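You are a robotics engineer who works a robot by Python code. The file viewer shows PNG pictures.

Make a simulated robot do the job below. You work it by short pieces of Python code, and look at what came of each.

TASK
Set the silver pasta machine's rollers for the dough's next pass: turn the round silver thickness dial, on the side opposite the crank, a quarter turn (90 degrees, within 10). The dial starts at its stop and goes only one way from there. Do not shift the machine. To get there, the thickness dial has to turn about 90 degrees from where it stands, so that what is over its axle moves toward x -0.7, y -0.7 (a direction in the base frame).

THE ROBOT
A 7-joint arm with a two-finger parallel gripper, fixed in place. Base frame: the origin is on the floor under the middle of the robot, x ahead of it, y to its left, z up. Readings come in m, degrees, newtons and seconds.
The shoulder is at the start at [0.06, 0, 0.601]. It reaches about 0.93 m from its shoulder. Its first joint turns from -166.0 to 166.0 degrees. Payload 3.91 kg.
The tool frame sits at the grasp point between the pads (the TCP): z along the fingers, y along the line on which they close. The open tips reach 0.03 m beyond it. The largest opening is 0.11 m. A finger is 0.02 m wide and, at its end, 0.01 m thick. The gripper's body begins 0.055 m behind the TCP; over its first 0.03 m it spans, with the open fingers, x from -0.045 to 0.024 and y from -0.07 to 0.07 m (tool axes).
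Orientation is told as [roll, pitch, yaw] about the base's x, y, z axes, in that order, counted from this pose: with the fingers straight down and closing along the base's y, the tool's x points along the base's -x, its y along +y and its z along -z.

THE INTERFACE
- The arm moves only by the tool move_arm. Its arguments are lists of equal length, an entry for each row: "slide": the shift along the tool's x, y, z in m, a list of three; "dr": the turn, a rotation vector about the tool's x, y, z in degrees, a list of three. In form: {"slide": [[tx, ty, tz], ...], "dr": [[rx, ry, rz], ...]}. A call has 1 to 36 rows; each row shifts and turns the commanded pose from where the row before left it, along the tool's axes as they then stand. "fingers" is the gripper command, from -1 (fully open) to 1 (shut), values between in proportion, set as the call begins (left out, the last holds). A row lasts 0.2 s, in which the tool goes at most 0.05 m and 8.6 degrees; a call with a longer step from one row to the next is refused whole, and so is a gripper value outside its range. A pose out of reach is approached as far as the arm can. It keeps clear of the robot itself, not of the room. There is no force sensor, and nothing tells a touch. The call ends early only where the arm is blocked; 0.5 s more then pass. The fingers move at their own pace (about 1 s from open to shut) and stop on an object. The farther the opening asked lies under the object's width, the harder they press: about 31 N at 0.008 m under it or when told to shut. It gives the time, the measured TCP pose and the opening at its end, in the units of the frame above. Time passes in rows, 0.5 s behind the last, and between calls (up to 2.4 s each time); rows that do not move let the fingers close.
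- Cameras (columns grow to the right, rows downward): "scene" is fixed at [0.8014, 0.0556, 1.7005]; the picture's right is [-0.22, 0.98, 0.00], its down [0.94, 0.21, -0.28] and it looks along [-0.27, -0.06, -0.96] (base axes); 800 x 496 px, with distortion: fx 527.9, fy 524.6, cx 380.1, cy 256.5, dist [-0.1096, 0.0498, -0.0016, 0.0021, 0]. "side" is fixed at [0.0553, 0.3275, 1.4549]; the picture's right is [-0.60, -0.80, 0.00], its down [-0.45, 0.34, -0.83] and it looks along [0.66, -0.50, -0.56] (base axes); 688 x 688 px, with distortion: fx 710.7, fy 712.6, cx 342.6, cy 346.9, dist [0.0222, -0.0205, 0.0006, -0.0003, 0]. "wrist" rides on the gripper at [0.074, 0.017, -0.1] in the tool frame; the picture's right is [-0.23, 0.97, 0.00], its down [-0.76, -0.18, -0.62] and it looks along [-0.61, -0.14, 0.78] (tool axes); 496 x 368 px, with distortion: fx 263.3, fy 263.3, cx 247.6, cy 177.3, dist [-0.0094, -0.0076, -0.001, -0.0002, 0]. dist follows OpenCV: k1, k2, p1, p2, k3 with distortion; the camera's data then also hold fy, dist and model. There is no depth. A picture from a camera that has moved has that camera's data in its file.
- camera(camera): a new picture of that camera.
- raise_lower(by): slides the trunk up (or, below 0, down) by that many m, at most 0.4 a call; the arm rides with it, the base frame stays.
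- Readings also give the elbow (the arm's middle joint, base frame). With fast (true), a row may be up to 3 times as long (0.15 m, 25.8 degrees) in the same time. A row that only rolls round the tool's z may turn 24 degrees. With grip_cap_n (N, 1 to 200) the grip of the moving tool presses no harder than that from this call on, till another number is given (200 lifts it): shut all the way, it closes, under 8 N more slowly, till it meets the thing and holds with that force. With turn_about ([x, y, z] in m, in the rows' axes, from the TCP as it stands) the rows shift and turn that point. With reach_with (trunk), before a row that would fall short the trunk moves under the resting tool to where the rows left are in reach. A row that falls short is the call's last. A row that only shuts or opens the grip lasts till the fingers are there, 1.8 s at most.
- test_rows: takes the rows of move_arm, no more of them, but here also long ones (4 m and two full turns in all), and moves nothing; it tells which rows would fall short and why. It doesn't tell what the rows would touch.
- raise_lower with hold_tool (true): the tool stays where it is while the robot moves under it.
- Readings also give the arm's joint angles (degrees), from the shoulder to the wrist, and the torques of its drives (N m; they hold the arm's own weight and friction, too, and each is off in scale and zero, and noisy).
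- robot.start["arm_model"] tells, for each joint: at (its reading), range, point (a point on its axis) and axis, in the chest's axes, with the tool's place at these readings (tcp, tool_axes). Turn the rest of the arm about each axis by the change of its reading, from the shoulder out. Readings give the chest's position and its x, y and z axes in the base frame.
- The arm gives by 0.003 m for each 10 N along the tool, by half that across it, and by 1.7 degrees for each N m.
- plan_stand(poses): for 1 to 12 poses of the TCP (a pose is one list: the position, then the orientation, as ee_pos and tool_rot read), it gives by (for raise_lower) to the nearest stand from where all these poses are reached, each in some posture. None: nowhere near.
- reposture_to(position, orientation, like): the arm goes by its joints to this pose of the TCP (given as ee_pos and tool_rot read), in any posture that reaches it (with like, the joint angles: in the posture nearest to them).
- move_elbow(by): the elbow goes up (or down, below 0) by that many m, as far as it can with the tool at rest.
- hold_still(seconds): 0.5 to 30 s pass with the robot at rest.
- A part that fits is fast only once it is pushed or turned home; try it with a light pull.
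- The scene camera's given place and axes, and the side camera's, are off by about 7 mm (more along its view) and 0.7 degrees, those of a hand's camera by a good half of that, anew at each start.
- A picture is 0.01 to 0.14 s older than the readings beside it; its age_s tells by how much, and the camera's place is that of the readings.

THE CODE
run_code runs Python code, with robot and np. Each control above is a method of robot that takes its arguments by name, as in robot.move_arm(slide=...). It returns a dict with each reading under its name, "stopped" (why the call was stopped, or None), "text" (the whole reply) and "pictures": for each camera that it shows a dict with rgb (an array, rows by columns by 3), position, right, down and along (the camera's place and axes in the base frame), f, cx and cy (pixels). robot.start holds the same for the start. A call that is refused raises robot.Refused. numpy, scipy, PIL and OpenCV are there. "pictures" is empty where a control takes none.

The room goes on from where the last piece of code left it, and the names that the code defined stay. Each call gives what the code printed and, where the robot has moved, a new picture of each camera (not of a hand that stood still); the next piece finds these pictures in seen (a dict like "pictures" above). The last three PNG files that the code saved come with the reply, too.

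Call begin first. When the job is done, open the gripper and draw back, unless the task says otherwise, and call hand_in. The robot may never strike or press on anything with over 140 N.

Request:
begin()

```text
The code runs in /workdir/runs/start0.
time_s: 0.0
ee_pos: [0.332, -0.2355, 0.9492]
tool_rot: [-0.1, 0.0, 0.1]
gripper_width: 0.1101
joint angles: [41.0, 3.9, 0.0, 60.8, 0.0, 115.2, -40.9]
joint torques: [0.84, -9.53, -0.32, -7.38, 0.02, 0.08, -0.01]
elbow: [0.1077, -0.0434, 0.9738]
trunk travel left (down, up): [-0.156, 0.034]
chest position: [-0.0, -0.0005, 0.6001]
chest axes: [[1.0, 0.0002, -0.0008], [-0.0002, 1.0, 0.0], [0.0008, 0.0, 1.0]]
at 0 s; pictures: scene, wrist, side
```

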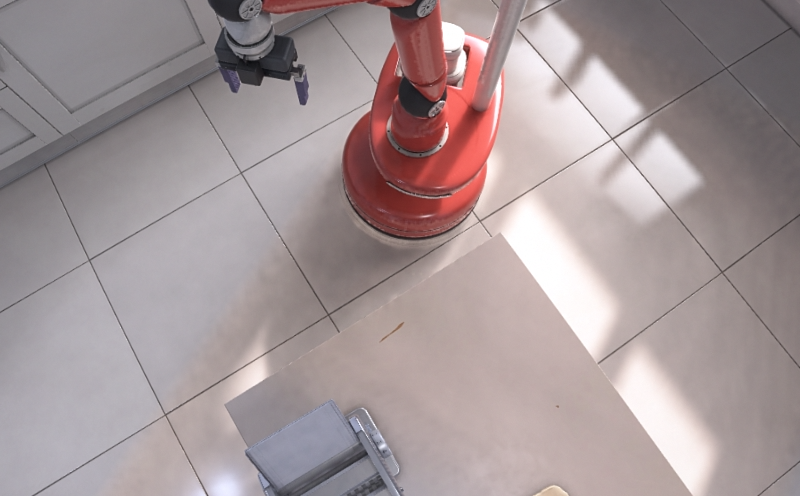

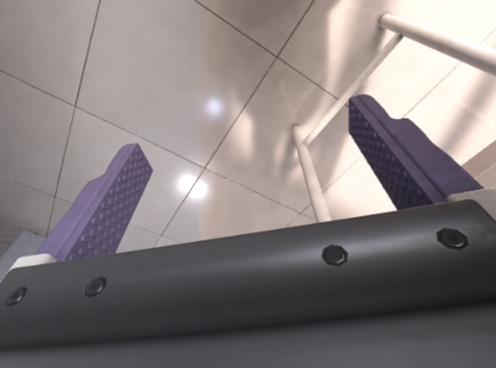

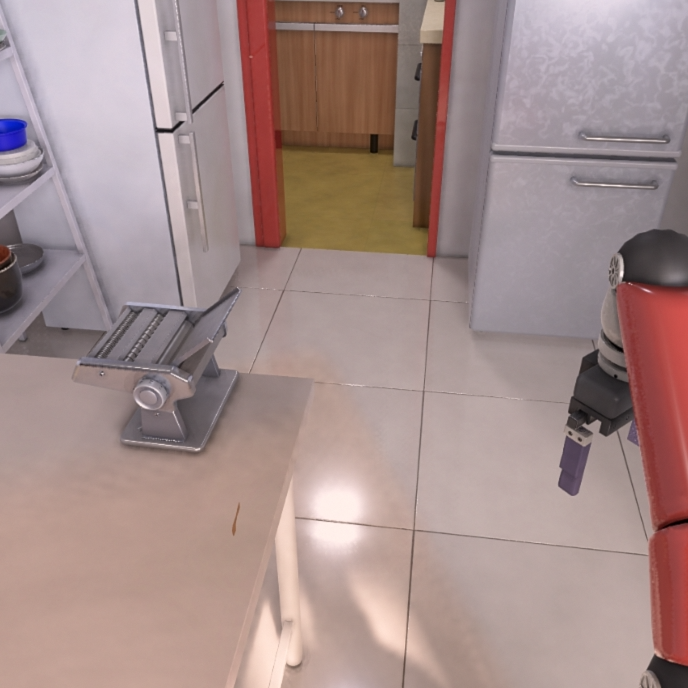

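```python
from PIL import Image
import cv2
print({k:v for k,v in robot.start.items() if k not in('pictures',)})
P=robot.start['pictures']
for k in P: print(k,{a:b for a,b in P[k].items() if a!='rgb'})
def crop(img,box,s,name):
    Image.fromarray(img).crop(box).resize((int((box[2]-box[0])*s),int((box[3]-box[1])*s)),Image.BICUBIC).save(name)
crop(P['side']['rgb'],(60,270,260,470),5,'a.png')
crop(P['scene']['rgb'],(220,376,440,496),5,'b.png')
```

```text
{'stopped': None, 'text': 'time_s: 0.0\nee_pos: [0.332, -0.2355, 0.9492]\ntool_rot: [-0.1, 0.0, 0.1]\ngripper_width: 0.1101\njoint angles: [41.0, 3.9, 0.0, 60.8, 0.0, 115.2, -40.9]\njoint torques: [0.84, -9.53, -0.32, -7.38, 0.02, 0.08, -0.01]\nelbow: [0.1077, -0.0434, 0.9738]\ntrunk travel left (down, up): [-0.156, 0.034]\nchest position: [-0.0, -0.0005, 0.6001]\nchest axes: [[1.0, 0.0002, -0.0008], [-0.0002, 1.0, 0.0], [0.0008, 0.0, 1.0]]', 'time_s': 0.0, 'ee_pos': [0.332, -0.2355, 0.9492], 'tool_rot': [-0.1, 0.0, 0.1], 'gripper_width': 0.1101, 'joint angles': [41.0, 3.9, 0.0, 60.8, 0.0, 115.2, -40.9], 'joint torques': [0.84, -9.53, -0.32, -7.38, 0.02, 0.08, -0.01], 'elbow': [0.1077, -0.0434, 0.9738], 'trunk travel left (down, up)': [-0.156, 0.034], 'chest position': [-0.0, -0.0005, 0.6001], 'chest axes': [[1.0, 0.0002, -0.0008], [-0.0002, 1.0, 0.0], [0.0008, 0.0, 1.0]], 'arm_model': {'at': [40.97, 3.88, -0.01, 60.79, 0.04, 115.16, -40.93], 'range': [[-164.0, 164.0], [-84.0, 118.0], [-147.0, 147.0], [2.0, 147.0], [-164.0, 164.0], [-115.0, 115.0], [-172.0, 172.0]], 'point': [[0.0596, 0.0, -0.1672], [0.0595, 0.0, 0.0003], [0.0651, -0.005, 0.1123], [0.1069, -0.0415, 0.3713], [0.1701, -0.0964, 0.453], [0.3304, -0.2356, 0.5537], [0.3306, -0.2357, 0.4837]], 'axis': [[0.0008, 0.0, -1.0], [0.6557, 0.7551, 0.0006], [0.0502, -0.0443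, 0.9978], [0.6557, 0.755, 0.0005], [0.6821, -0.5927, 0.4284], [0.6555, 0.7552, 0.0012], [0.0035, -0.0014, -1.0]], 'slides': [False, False, False, False, False, False, False], 'tcp': [0.3311, -0.2359, 0.3487], 'tool_axes': [[-1.0, 0.0006, -0.0035], [0.0006, 1.0, -0.0014], [0.0035, -0.0014, -1.0]]}}
scene {'position': array([0.8014, 0.0556, 1.7005]), 'right': array([-0.2202,  0.9754,  0.    ]), 'down': array([ 0.9369,  0.2115, -0.2782]), 'along': array([-0.2714, -0.0613, -0.9605]), 'f': 527.9, 'cx': 380.1, 'cy': 256.5, 'fy': 524.6, 'dist': array([-0.1096,  0.0498, -0.0016,  0.0021,  0.    ]), 'model': 'radial', 'age_s': 0.13}
wrist {'position': array([ 0.2595, -0.2179,  1.048 ]), 'right': array([0.2267, 0.974 , 0.001 ]), 'down': array([ 0.7608, -0.1778,  0.6242]), 'along': array([ 0.6081, -0.1407, -0.7813]), 'f': 263.3, 'cx': 247.6, 'cy': 177.3, 'fy': 263.3, 'dist': array([-0.0094, -0.0076, -0.001 , -0.0002,  0.    ]), 'model': 'radial', 'age_s': 0.128}
side {'position': array([0.0553, 0.3275, 1.4549]), 'right': array([-0.5994, -0.8004,  0.    ]), 'down': array([-0.4505,  0.3374, -0.8266]), 'along': array([ 0.6616, -0.4955, -0.5628]), 'f': 710.7, 'cx': 342.6, 'cy': 346.9, 'fy': 712.6, 'dist': array([ 0.0222, -0.0205,  0.0006, -0.0003,  0.    ]), 'model': 'radial', 'age_s': 0.132}
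at 0 s; pictures: a.png, b.png
```

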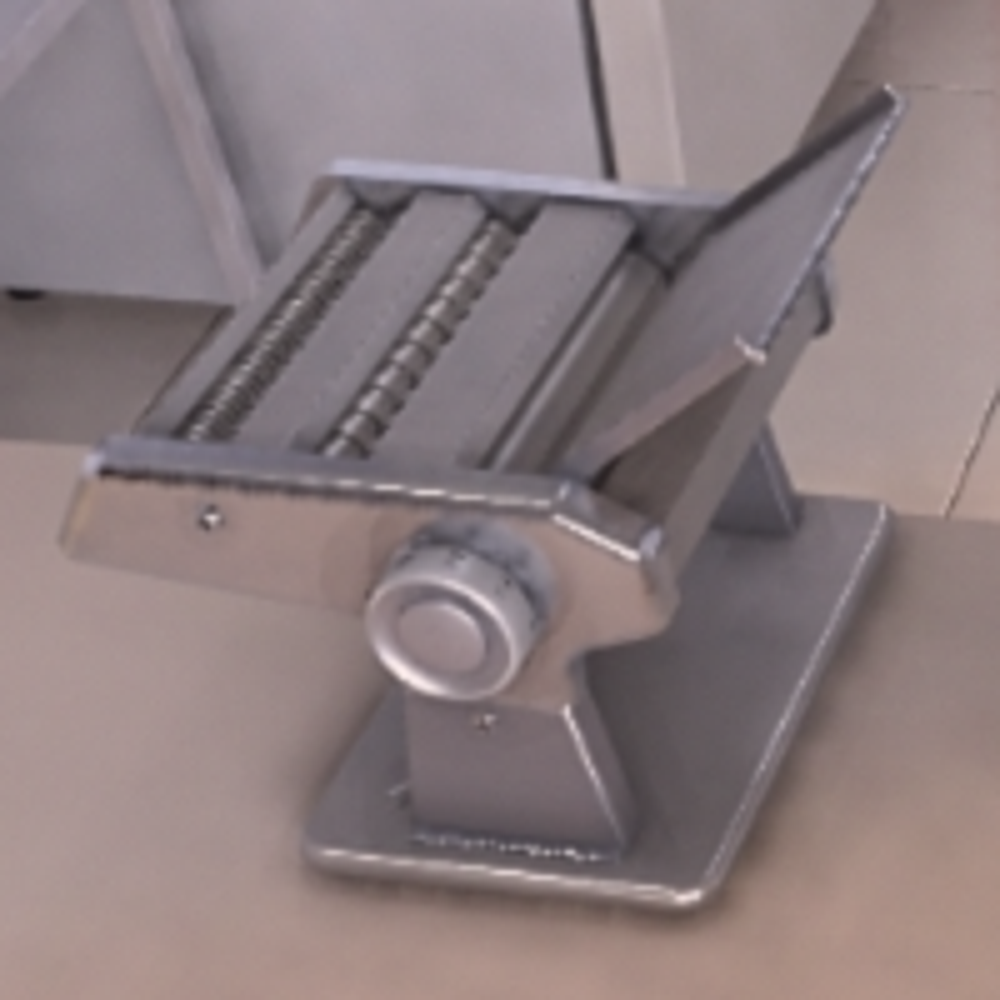

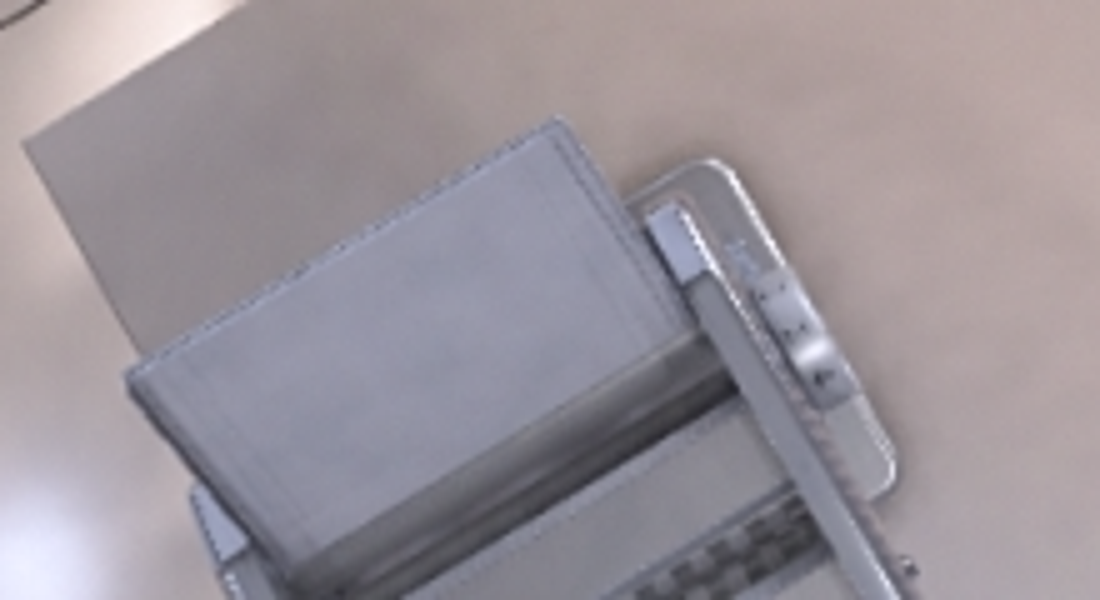

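```python
from scipy.spatial.transform import Rotation as Rot
def Kmat(c): return np.array([[c['f'],0,c['cx']],[0,c.get('fy',c['f']),c['cy']],[0,0,1.]])
def ray(c,uv):
    p=cv2.undistortPoints(np.array([[uv]],float),Kmat(c),np.array(c['dist'],float))[0,0]
    d=p[0]*np.array(c['right'])+p[1]*np.array(c['down'])+np.array(c['along'])
    return np.array(c['position']),d/np.linalg.norm(d)
def tri(*rs):
    A=np.zeros((3,3));b=np.zeros(3)
    for o,d in rs:
        M=np.eye(3)-np.outer(d,d);A+=M;b+=M@o
    x=np.linalg.solve(A,b)
    return x,[round(float(np.linalg.norm(np.cross(x-o,d))),4) for o,d in rs]
def proj(c,X):
    X=np.atleast_2d(np.array(X,float))
    R=np.array([c['right'],c['down'],c['along']])
    Xc=(X-c['position'])@R.T
    return cv2.projectPoints(Xc,np.zeros(3),np.zeros(3),Kmat(c),np.array(c['dist'],float))[0][:,0]
def onz(c,uv,z):
    o,d=ray(c,uv);return o+d*(z-o[2])/d[2]
np.set_printoptions(precision=4,suppress=True)
S=lambda x,y:(60+x/5-.5,270+y/5-.5)
C=lambda x,y:(220+x/5-.5,376+y/5-.5)
prs={'dial':(S(443,637),C(828,335)),'tablecorner':((312,378.5),C(24,143)),'tray near':(S(752,350),C(560,118)),'tray far':(S(893,92),C(128,378)),'base corner':(S(700,897),C(715,160)),'base corner2':(S(310,855),C(893,485)),'screw':(S(210,517),C(908,568)),'scratch':((238.5,503),(403,323)),'scratch2':((233.5,534),(380,342))}
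for k,(a,b) in prs.items(): print(k,*tri(ray(P['side'],a),ray(P['scene'],b)))
```

```text
dial [0.8533 0.0741 0.8313] [0.0012, 0.0012]
tablecorner [ 0.8626 -0.216   0.7294] [0.0034, 0.0034]
tray near [ 0.8072 -0.013   0.9189] [0.0024, 0.0024]
tray far [ 0.9069 -0.1149  0.9197] [0.003, 0.003]
base corner [0.8096 0.0259 0.7392] [0.0006, 0.0006]
base corner2 [0.9041 0.1098 0.7329] [0.0007, 0.0007]
screw [0.9139 0.1128 0.8548] [0.0003, 0.0003]
scratch [0.649  0.0568 0.779 ] [0.0067, 0.0067]
scratch2 [0.6846 0.0363 0.6801] [0.0086, 0.0086]
at 0 s; pictures: none, as the robot has not moved
```

```python
from scipy.optimize import least_squares
AM=robot.start['arm_model']
at=np.array(AM['at']);rng=np.array(AM['range']);pts=np.array(AM['point']);axs=np.array(AM['axis']);axs/=np.linalg.norm(axs,axis=1)[:,None]
R0=np.diag([-1.,1,-1])
def rpy2R(r): return Rot.from_euler('xyz',r,degrees=True).as_matrix()@R0
def R2rpy(R): return Rot.from_matrix(R@R0.T).as_euler('xyz',degrees=True)
TA=Rot.from_matrix(np.array(AM['tool_axes']).T).as_matrix()
def fk(q,ch=np.array([0,-0.0005,0.6001])):
    R=np.eye(3);t=np.zeros(3);J=[]
    for i in range(7):
        J.append(R@pts[i]+t+ch)
        Ri=Rot.from_rotvec(axs[i]*np.radians(q[i]-at[i])).as_matrix()
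        t=R@(pts[i]-Ri@pts[i])+t;R=R@Ri
    return R@np.array(AM['tcp'])+t+ch,R@TA,np.array(J)
def ik(p,R,q0,w=1e-4,ch=np.array([0,-0.0005,0.6001])):
    def f(q):
        a,b,_=fk(q,ch)
        return np.r_[(a-p),0.3*Rot.from_matrix(b@R.T).as_rotvec(),w*np.radians(q-q0)]
    s=least_squares(f,np.clip(q0,rng[:,0]+.1,rng[:,1]-.1),bounds=(rng[:,0],rng[:,1]))
    return s.x,np.linalg.norm(s.fun[:6])
for uv in [(501,233),(225,404),(691,494)]: print(onz(P['scene'],uv,0.73))
def toolR(ax,roll,pitch=0):
    z=np.array(ax,float);z/=np.linalg.norm(z);x=np.array([0,0,1.]);x=x-z*(x@z);x/=np.linalg.norm(x);y=np.cross(z,x)
    return np.c_[x,y,z]@Rot.from_euler('y',-pitch,degrees=True).as_matrix()@Rot.from_euler('z',roll,degrees=True).as_matrix()
D=np.array([0.8533,0.0741,0.8313]);ax=np.array([.7071,-.7071,0])
rs=np.random.RandomState(0)
for k in range(14):
    q0=np.array([-15,40,0,60,0,0,0.])+rs.uniform(-1,1,7)*[20,10,40,10,150,90,160]
    q,e=ik(D-0.015*ax,toolR(ax,0),q0)
    print(q.round(0),round(e,4),fk(q)[2][3],fk(q)[2][5])
```

```text
[0.4286 0.2128 0.73  ]
[ 0.8608 -0.218   0.73  ]
[0.8359 0.6247 0.73  ]
[-26.  59. -26.  28. -65.  59. -96.] 0.0 [0.3704 0.1328 0.7652] [0.6978 0.2297 0.8313]
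[-14.  59.  24.  28.  71. -70.  85.] 0.0 [0.3834 0.0961 0.7657] [0.6977 0.2296 0.8314]
[ -50.   81. -112.   76.   90.   20.  172.] 0.1122 [0.3238 0.2575 0.6724] [0.6201 0.139  0.8106]
[-12.  60.  33.  28.  64. -72.  84.] 0.0 [0.3865 0.0905 0.7629] [0.6977 0.2296 0.8314]
[ -32.   63.  -55.   28.  -36.   54. -101.] 0.0 [0.3682 0.1527 0.7515] [0.6978 0.2297 0.8313]
[-14.  59.  22.  28.  73. -70.  85.] 0.0 [0.3828 0.0974 0.7663] [0.6977 0.2296 0.8314]
[-21.  58.  -7.  28. -82.  63. -95.] 0.0 [0.3743 0.1186 0.7687] [0.6978 0.2297 0.8313]
[-20.  58.  -2.  28. -86.  64. -95.] 0.0 [0.3754 0.1154 0.769 ] [0.6978 0.2297 0.8313]
[ -34.   73.  -99.   28. -164.  -52.   65.] 0.0 [0.3755 0.1679 0.7162] [0.6977 0.2296 0.8313]
[-18.  58.   8.  28. -95.  67. -95.] 0.0 [0.3782 0.1079 0.7686] [0.6978 0.2297 0.8313]
[-10.  61.  45.  28.  53. -75.  82.] 0.0 [0.3912 0.0832 0.7572] [0.6977 0.2296 0.8314]
[-11.  60.  39.  28.  59. -73.  83.] 0.0 [0.3888 0.0868 0.7603] [0.6977 0.2296 0.8314]
[ -30.   62.  -47.   28.  -44.   55. -100.] 0.0 [0.3683 0.148  0.756 ] [0.6978 0.2297 0.8313]
[-18.  58.   8.  28. -95.  67. -95.] 0.0 [0.3784 0.1074 0.7686] [0.6978 0.2297 0.8313]
at 0 s; pictures: none, as the robot has not moved
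```

```python
r=robot.raise_lower(by=0.033);print(r['text'])
ch=np.array(r['chest position'])
qn=np.array(r['joint angles'])
pA=D-0.20*ax+np.array([-0.05,-0.05,0.2]);RA=toolR(ax,0,15)
qA,e=ik(pA,RA,np.array([-25,30,0,60,-86,64,-95.]),ch=ch);print(pA,R2rpy(RA),qA,e)
for t in np.linspace(0,1,9):
    a,b,J=fk(qn+(qA-qn)*t,ch);print(a,J[3],J[5])
```

```text
time_s: 1.0
ee_pos: [0.3325, -0.2355, 0.9809]
tool_rot: [-0.1, 0.1, 0.1]
gripper_width: 0.1101
joint angles: [40.4, 4.0, -0.7, 60.6, 0.1, 115.3, -41.0]
joint torques: [0.74, -9.07, -0.2, -7.66, 0.02, 0.19, -0.05]
elbow: [0.1068, -0.0409, 1.0021]
trunk travel left (down, up): [-0.189, 0.001]
chest position: [0.0001, -0.0003, 0.6329]
chest axes: [[1.0, 0.0, -0.0009], [0.0, 1.0, 0.0], [0.0009, 0.0, 1.0]]
[0.6619 0.1655 1.0313] [ -0.  75. 135.] [ -31.5637   36.3329    5.8279   30.4403  -75.9224   86.8743 -115.2071] 1.7863737134106577e-07
[ 0.3313 -0.2366  0.9818] [ 0.1077 -0.0422  1.0041] [ 0.3307 -0.2365  1.1868]
[ 0.3831 -0.2335  0.9777] [ 0.1361 -0.0472  0.9987] [ 0.3896 -0.2012  1.18  ]
[ 0.4382 -0.2185  0.9771] [ 0.1663 -0.0438  0.9914] [ 0.4429 -0.1533  1.1714]
[ 0.4942 -0.1899  0.98  ] [ 0.1962 -0.0318  0.9824] [ 0.488  -0.0938  1.161 ]
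[ 0.5478 -0.1465  0.9862] [ 0.2236 -0.0113  0.9717] [ 0.5225 -0.0244  1.1489]
[ 0.5953 -0.0879  0.995 ] [0.2467 0.0169 0.9593] [0.5444 0.0529 1.1351]
[ 0.6327 -0.0149  1.006 ] [0.2634 0.0518 0.9452] [0.5522 0.1355 1.1197]
[0.656  0.0705 1.0184] [0.2723 0.0918 0.9296] [0.5449 0.2207 1.1028]
[0.6619 0.1655 1.0313] [0.2723 0.135  0.9126] [0.5219 0.3056 1.0844]
at 1 s; pictures: scene, wrist, side
```

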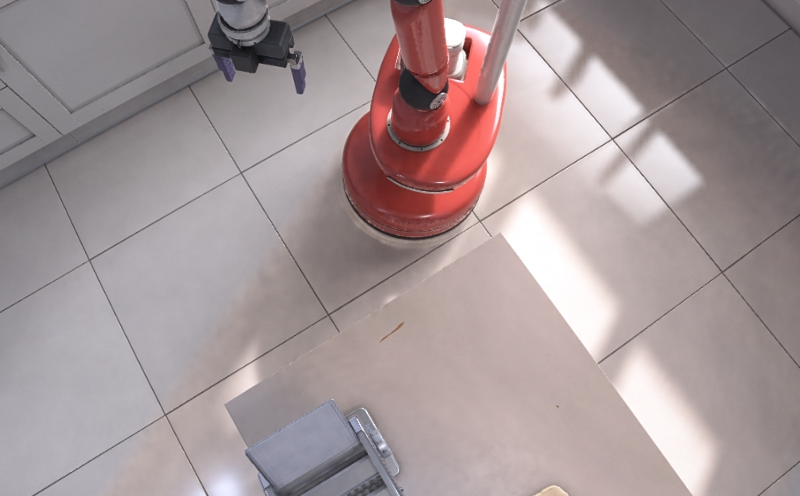

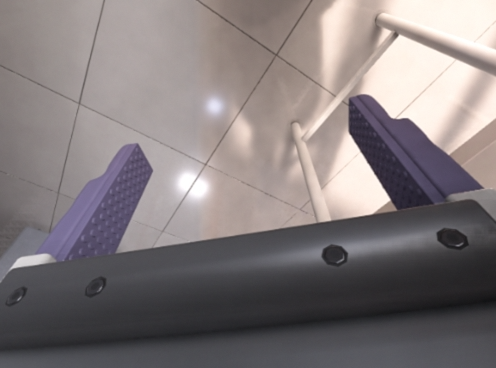

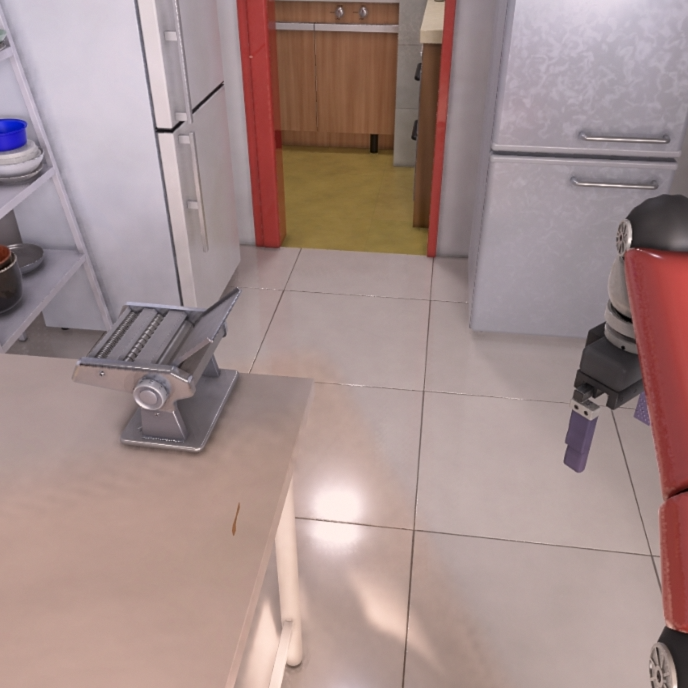

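```python
r=robot.reposture_to(position=pA.tolist(),orientation=R2rpy(RA).tolist(),like=qA.tolist());print(r['text'])
```

```text
Traceback (most recent call last):
  File "code5", line 2, in <module>
    r=robot.reposture_to(position=pA.tolist(),orientation=R2rpy(RA).tolist(),like=qA.tolist());print(r['text'])
Refused: it found no way there; nothing moved
at 1 s; pictures: scene, wrist, side
```

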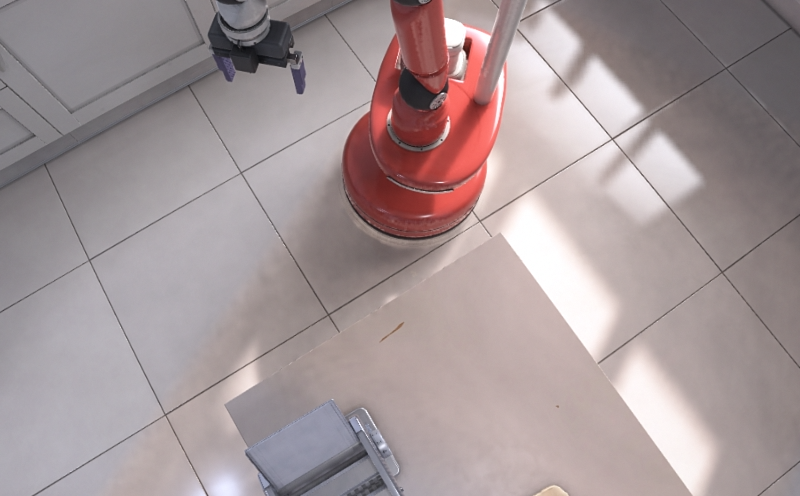

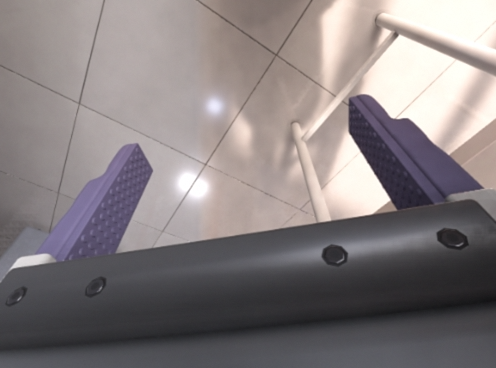

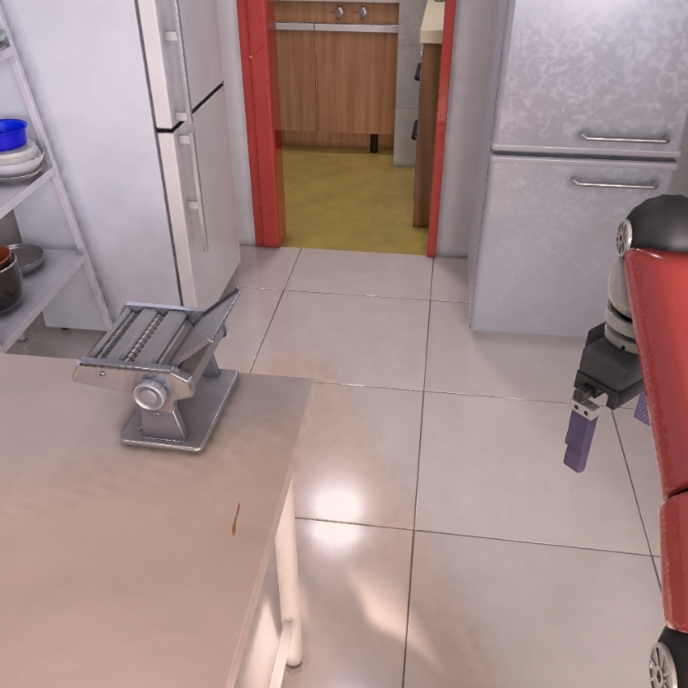

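```python
def pose(r): return np.array(r['ee_pos']),rpy2R(r['tool_rot'])
def rows_from(p,R,poses):
    sl=[];dr=[]
    for a,b in poses:
        sl.append((R.T@(a-p)).tolist());dr.append(Rot.from_matrix(R.T@b).as_rotvec(degrees=True).tolist());p,R=a,b
    return sl,dr
def line(p,R,p1,R1,step=0.025,ang=5):
    rv=Rot.from_matrix(R.T@R1).as_rotvec()
    n=int(max(1,np.ceil(np.linalg.norm(p1-p)/step),np.ceil(np.degrees(np.linalg.norm(rv))/ang)))
    return [(p+(p1-p)*t,R@Rot.from_rotvec(rv*t).as_matrix()) for t in np.arange(1,n+1)/n]
r=robot.hold_still(seconds=0.5)
p,R=pose(r);qn=np.array(r['joint angles'])
path=[fk(qn+(qA-qn)*t,ch)[:2] for t in np.arange(1,31)/30]
sl,dr=rows_from(p,R,path)
print(np.linalg.norm(sl,axis=1).max(),np.linalg.norm(dr,axis=1).max())
print(robot.test_rows(slide=sl,dr=dr)['text'])
```

```text
0.026284365685090152 4.959624487326576
every row is in reach
at 2 s; pictures: scene, wrist, side
```

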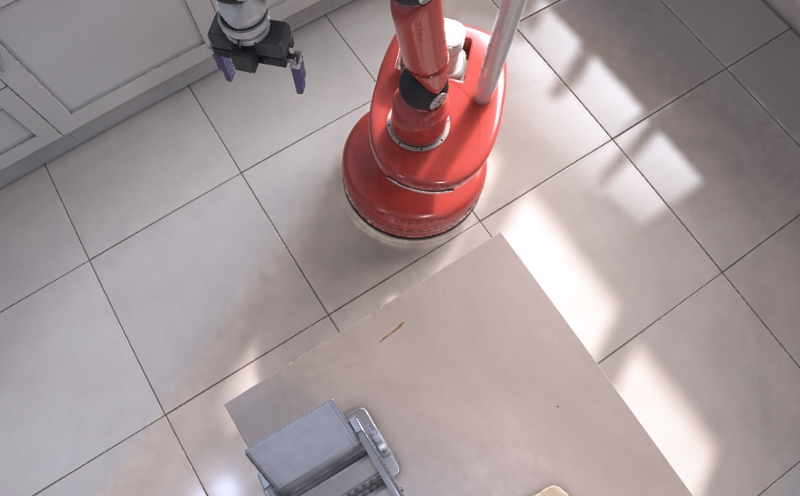

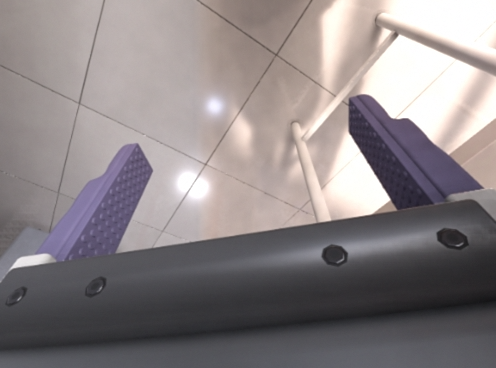

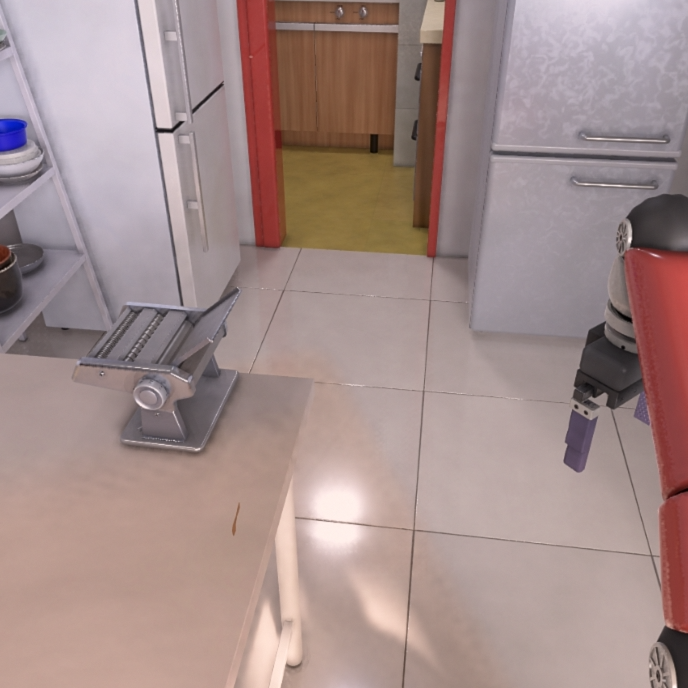

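```python
r=robot.move_arm(slide=sl,dr=dr);print(r['text'])
```

```text
time_s: 8.7
ee_pos: [0.6621, 0.165, 1.0346]
tool_rot: [0.1, 75.2, 134.8]
gripper_width: 0.1101
joint angles: [-28.4, 35.3, 14.5, 32.4, -82.3, 88.7, -114.0]
joint torques: [0.33, -19.36, -0.28, -7.93, -0.98, -0.38, -0.07]
elbow: [0.2767, 0.1283, 0.9163]
joints allow a turn about the tool's z of: [280.0, -50.0]
trunk travel left (down, up): [-0.189, 0.001]
chest position: [0.0014, 0.0024, 0.6351]
chest axes: [[1.0, 0.0, -0.0024], [0.0, 1.0, -0.0025], [0.0024, 0.0025, 1.0]]
at 9 s; pictures: scene, wrist, side
```

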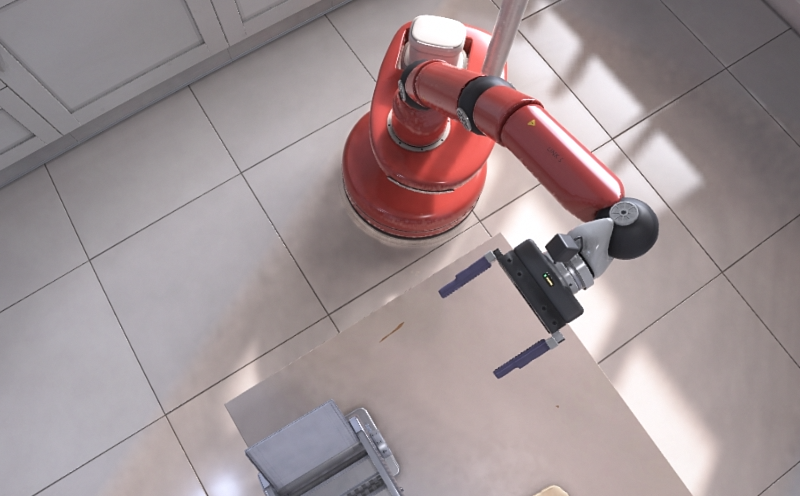

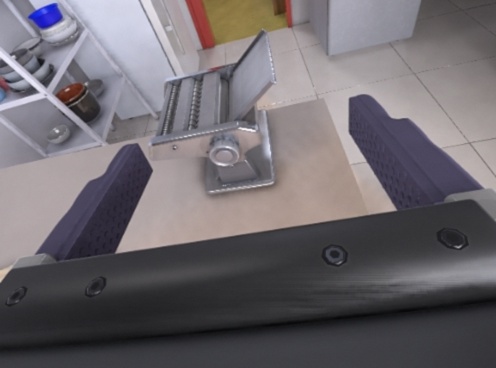

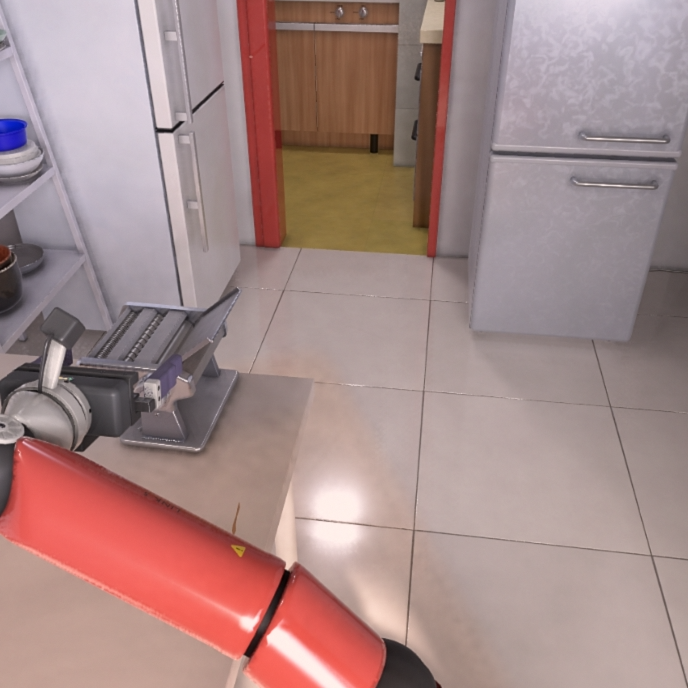

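```python
views=[dict(seen)]
def go(p1,R1,step=0.02,ang=4,**kw):
    global r
    p,R=pose(r)
    sl,dr=rows_from(p,R,line(p,R,np.array(p1),R1,step,ang))
    t=robot.test_rows(slide=sl,dr=dr)['text']
    if 'every row is in reach' not in t: print('NOT MOVED',t);return
    r=robot.move_arm(slide=sl,dr=dr,**kw);print(r['text']);
    p,R=pose(r);print('err',p-p1,Rot.from_matrix(R1.T@R).as_rotvec(degrees=True))
go(D-0.10*ax+[0,0,0.07],toolR(ax,0,0))
```

```text
time_s: 11.2
ee_pos: [0.7824, 0.1442, 0.9011]
tool_rot: [-66.5, 89.9, 68.2]
gripper_width: 0.1101
joint angles: [-24.4, 46.4, 5.4, 43.8, -93.9, 73.2, -89.6]
joint torques: [0.87, -23.48, -0.7, -8.5, -1.06, 0.01, -0.04]
elbow: [0.3309, 0.128, 0.8689]
joints allow a turn about the tool's z of: [260.0, -80.0]
trunk travel left (down, up): [-0.189, 0.001]
chest position: [0.0013, 0.0015, 0.6343]
chest axes: [[1.0, 0.0, -0.0032], [0.0, 1.0, -0.0026], [0.0032, 0.0026, 1.0]]
err [-0.0002 -0.0006 -0.0002] [-0.3    -0.0396  0.0918]
at 11 s; pictures: scene, wrist, side
```

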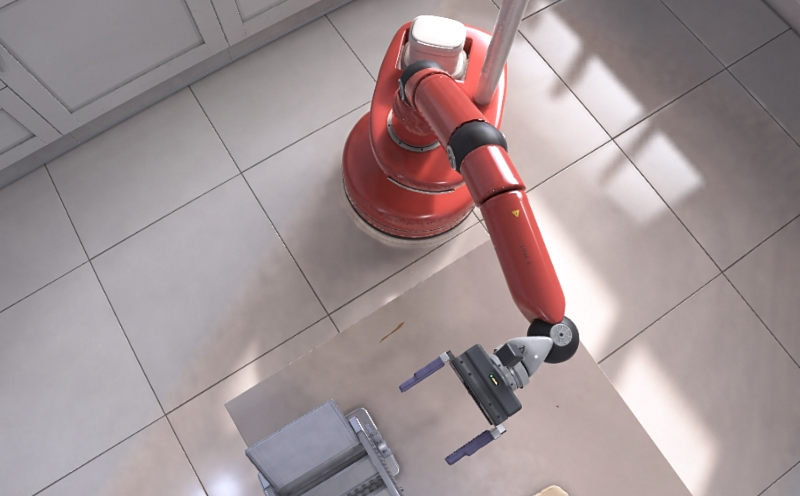

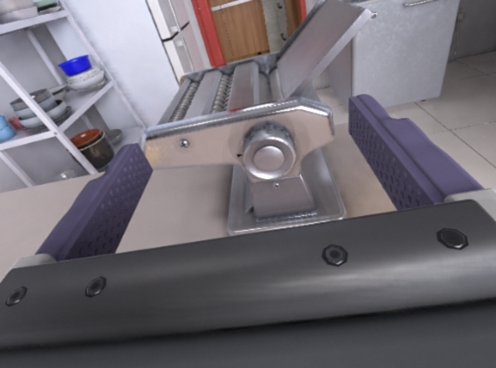

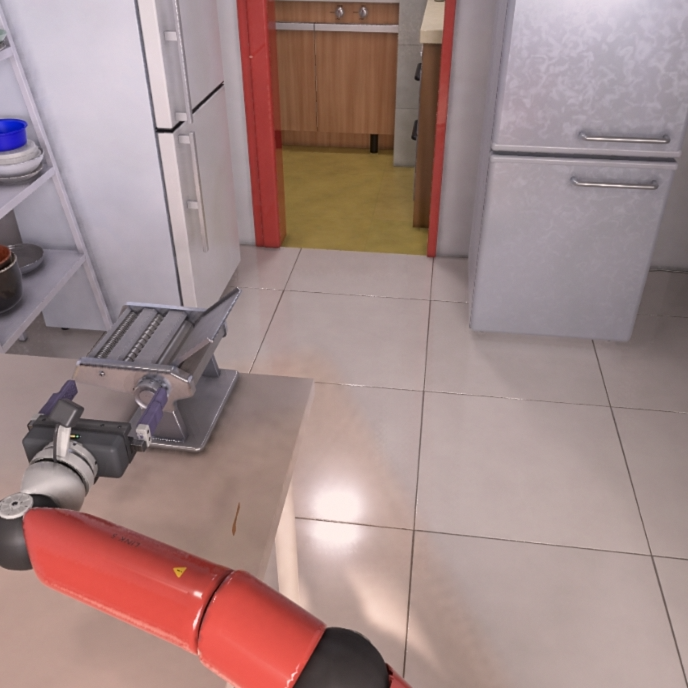

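```python
views.append(dict(seen))
go(D-0.075*ax+[0,0,0.02],toolR(ax,0,0),step=0.01)
w=robot.camera(camera='wrist')['pictures']['wrist']
crop(w['rgb'],(120,0,400,220),4,'a.png')
crop(views[1]['wrist']['rgb'],(130,60,380,250),4,'b.png')
```

```text
time_s: 12.7
ee_pos: [0.8009, 0.1268, 0.8503]
tool_rot: [12.7, 89.8, 148.1]
gripper_width: 0.1101
joint angles: [-22.9, 47.7, 3.7, 49.6, -95.3, 70.4, -82.1]
joint torques: [0.74, -24.5, -0.83, -9.01, -1.07, 0.29, -0.04]
elbow: [0.3402, 0.1209, 0.8581]
joints allow a turn about the tool's z of: [250.0, -90.0]
trunk travel left (down, up): [-0.189, 0.001]
chest position: [0.0014, 0.0014, 0.6343]
chest axes: [[1.0, 0.0, -0.0034], [0.0, 1.0, -0.0026], [0.0034, 0.0026, 1.0]]
err [ 0.0006 -0.0003 -0.001 ] [ 0.4    -0.195  -0.0447]
at 13 s; pictures: scene, wrist, side, a.png, b.png
```

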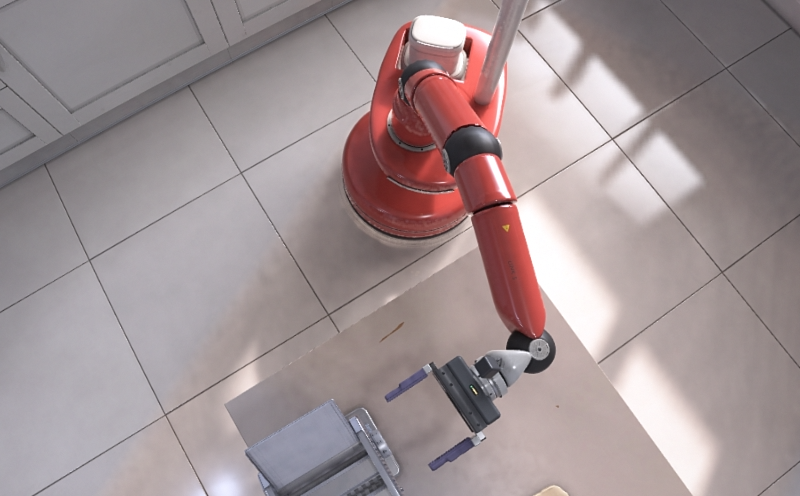

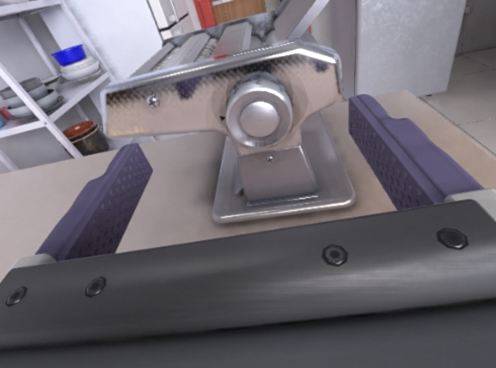

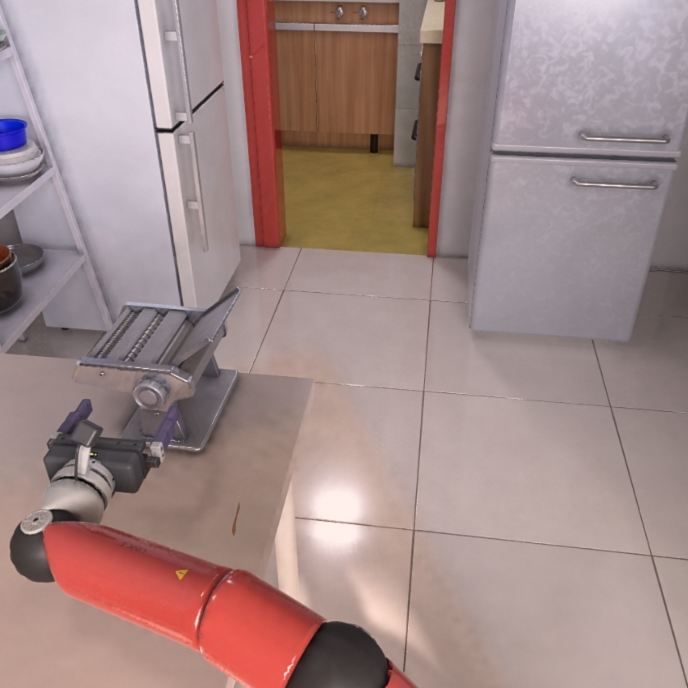

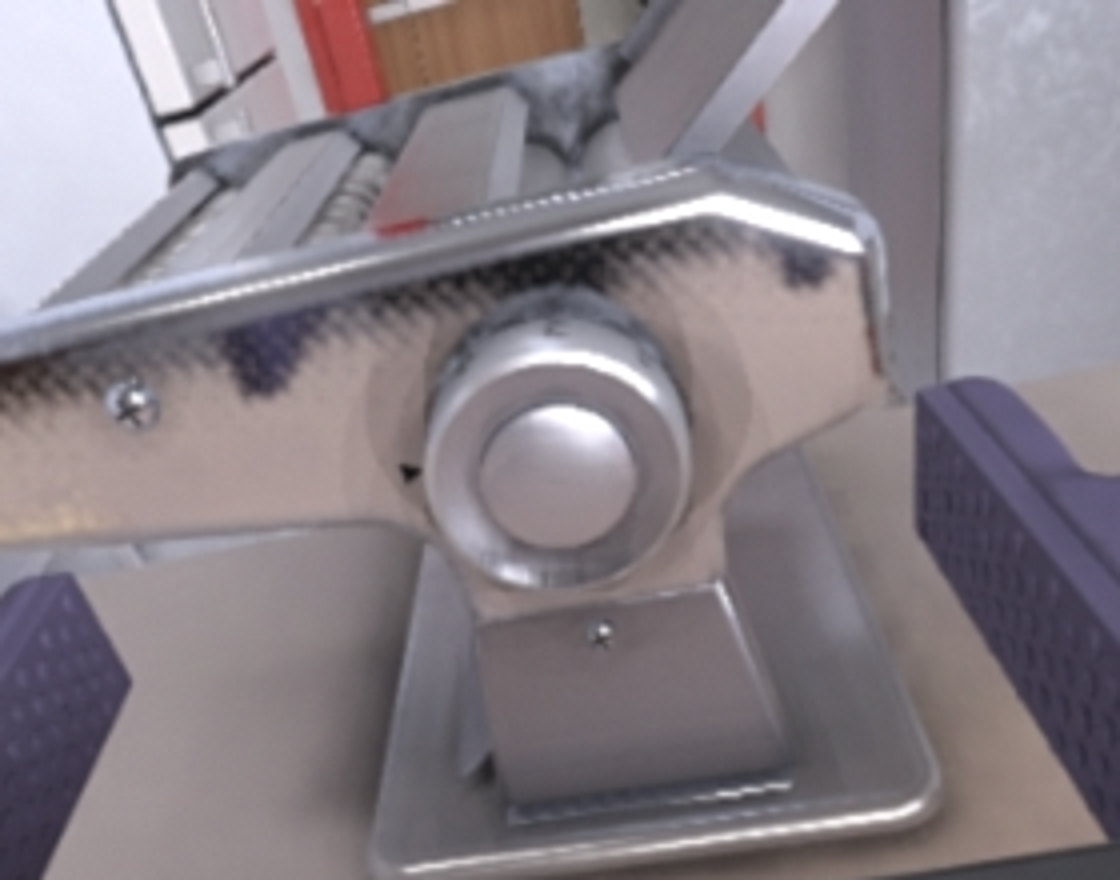

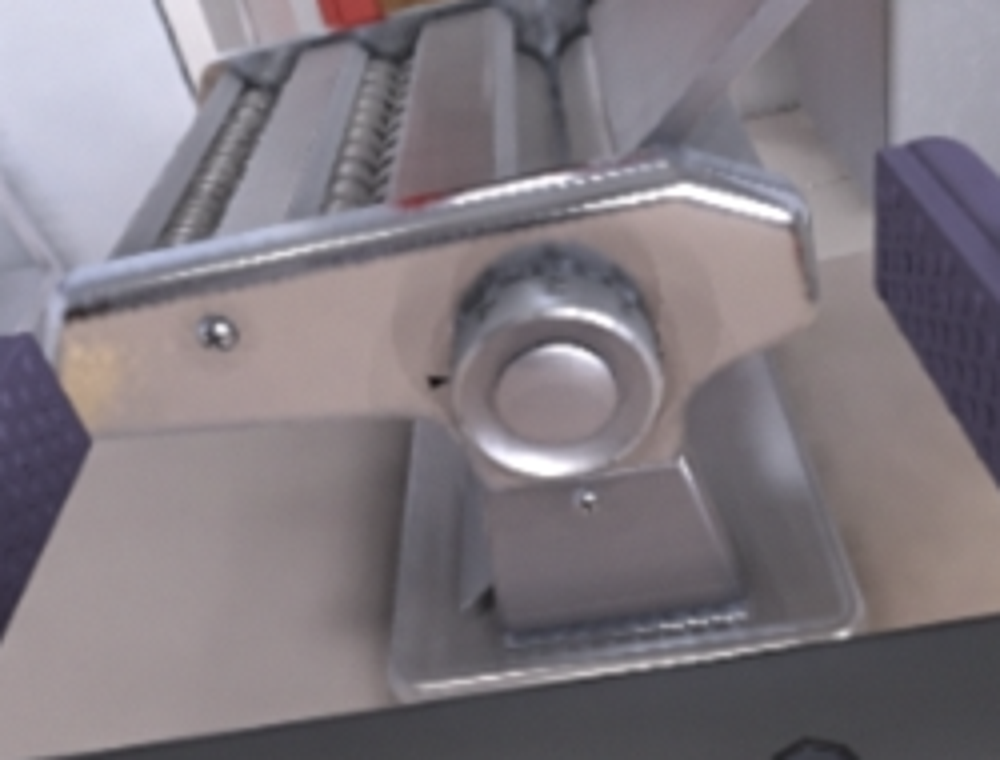

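```python
V=[]
def snap():
    w=robot.camera(camera='wrist')['pictures']['wrist'];V.append((w,pose(r)));return w
V.append((views[1]['wrist'],(np.array([0.7824,0.1442,0.9011]),rpy2R([-66.5,89.9,68.2]))))
snap()
go(D-0.065*ax+[0,0,0.015],toolR(ax,45,0),step=0.01,ang=6);w=snap();crop(w['rgb'],(130,0,410,240),4,'a.png')
go(D-0.065*ax+[0,0,0.015],toolR(ax,-45,0),step=0.01,ang=6);w=snap();crop(w['rgb'],(100,0,380,240),4,'b.png')
```

```text
time_s: 14.8
ee_pos: [0.8068, 0.12, 0.8458]
tool_rot: [-90.5, 45.0, 45.0]
gripper_width: 0.1101
joint angles: [-21.1, 48.5, 6.2, 48.9, -97.6, 70.8, -36.9]
joint torques: [1.26, -23.78, -0.76, -9.29, -1.15, 0.19, -0.1]
elbow: [0.3455, 0.1133, 0.8558]
joints allow a turn about the tool's z of: [210.0, -130.0]
trunk travel left (down, up): [-0.189, 0.001]
chest position: [0.0017, 0.0011, 0.6334]
chest axes: [[1.0, 0.0, -0.0034], [0.0, 1.0, -0.0025], [0.0034, 0.0025, 1.0]]
err [-0.0005 -0.0001 -0.0005] [ 0.5 -0.  -0. ]
time_s: 18.5
ee_pos: [0.8065, 0.1201, 0.8456]
tool_rot: [89.7, 45.2, -135.3]
gripper_width: 0.1101
joint angles: [-22.7, 48.9, 2.5, 47.6, -94.1, 69.8, -127.8]
joint torques: [0.18, -24.68, -0.87, -8.83, -1.16, 0.35, -0.07]
elbow: [0.3428, 0.1188, 0.8527]
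joints allow a turn about the tool's z of: [300.0, -40.0]
trunk travel left (down, up): [-0.189, 0.001]
chest position: [0.0017, 0.0011, 0.6334]
chest axes: [[1.0, 0.0, -0.0034], [0.0, 1.0, -0.0025], [0.0034, 0.0025, 1.0]]
err [-0.0008  0.     -0.0007] [ 0.0875 -0.2112  0.2006]
at 18 s; pictures: scene, wrist, side, a.png, b.png
```

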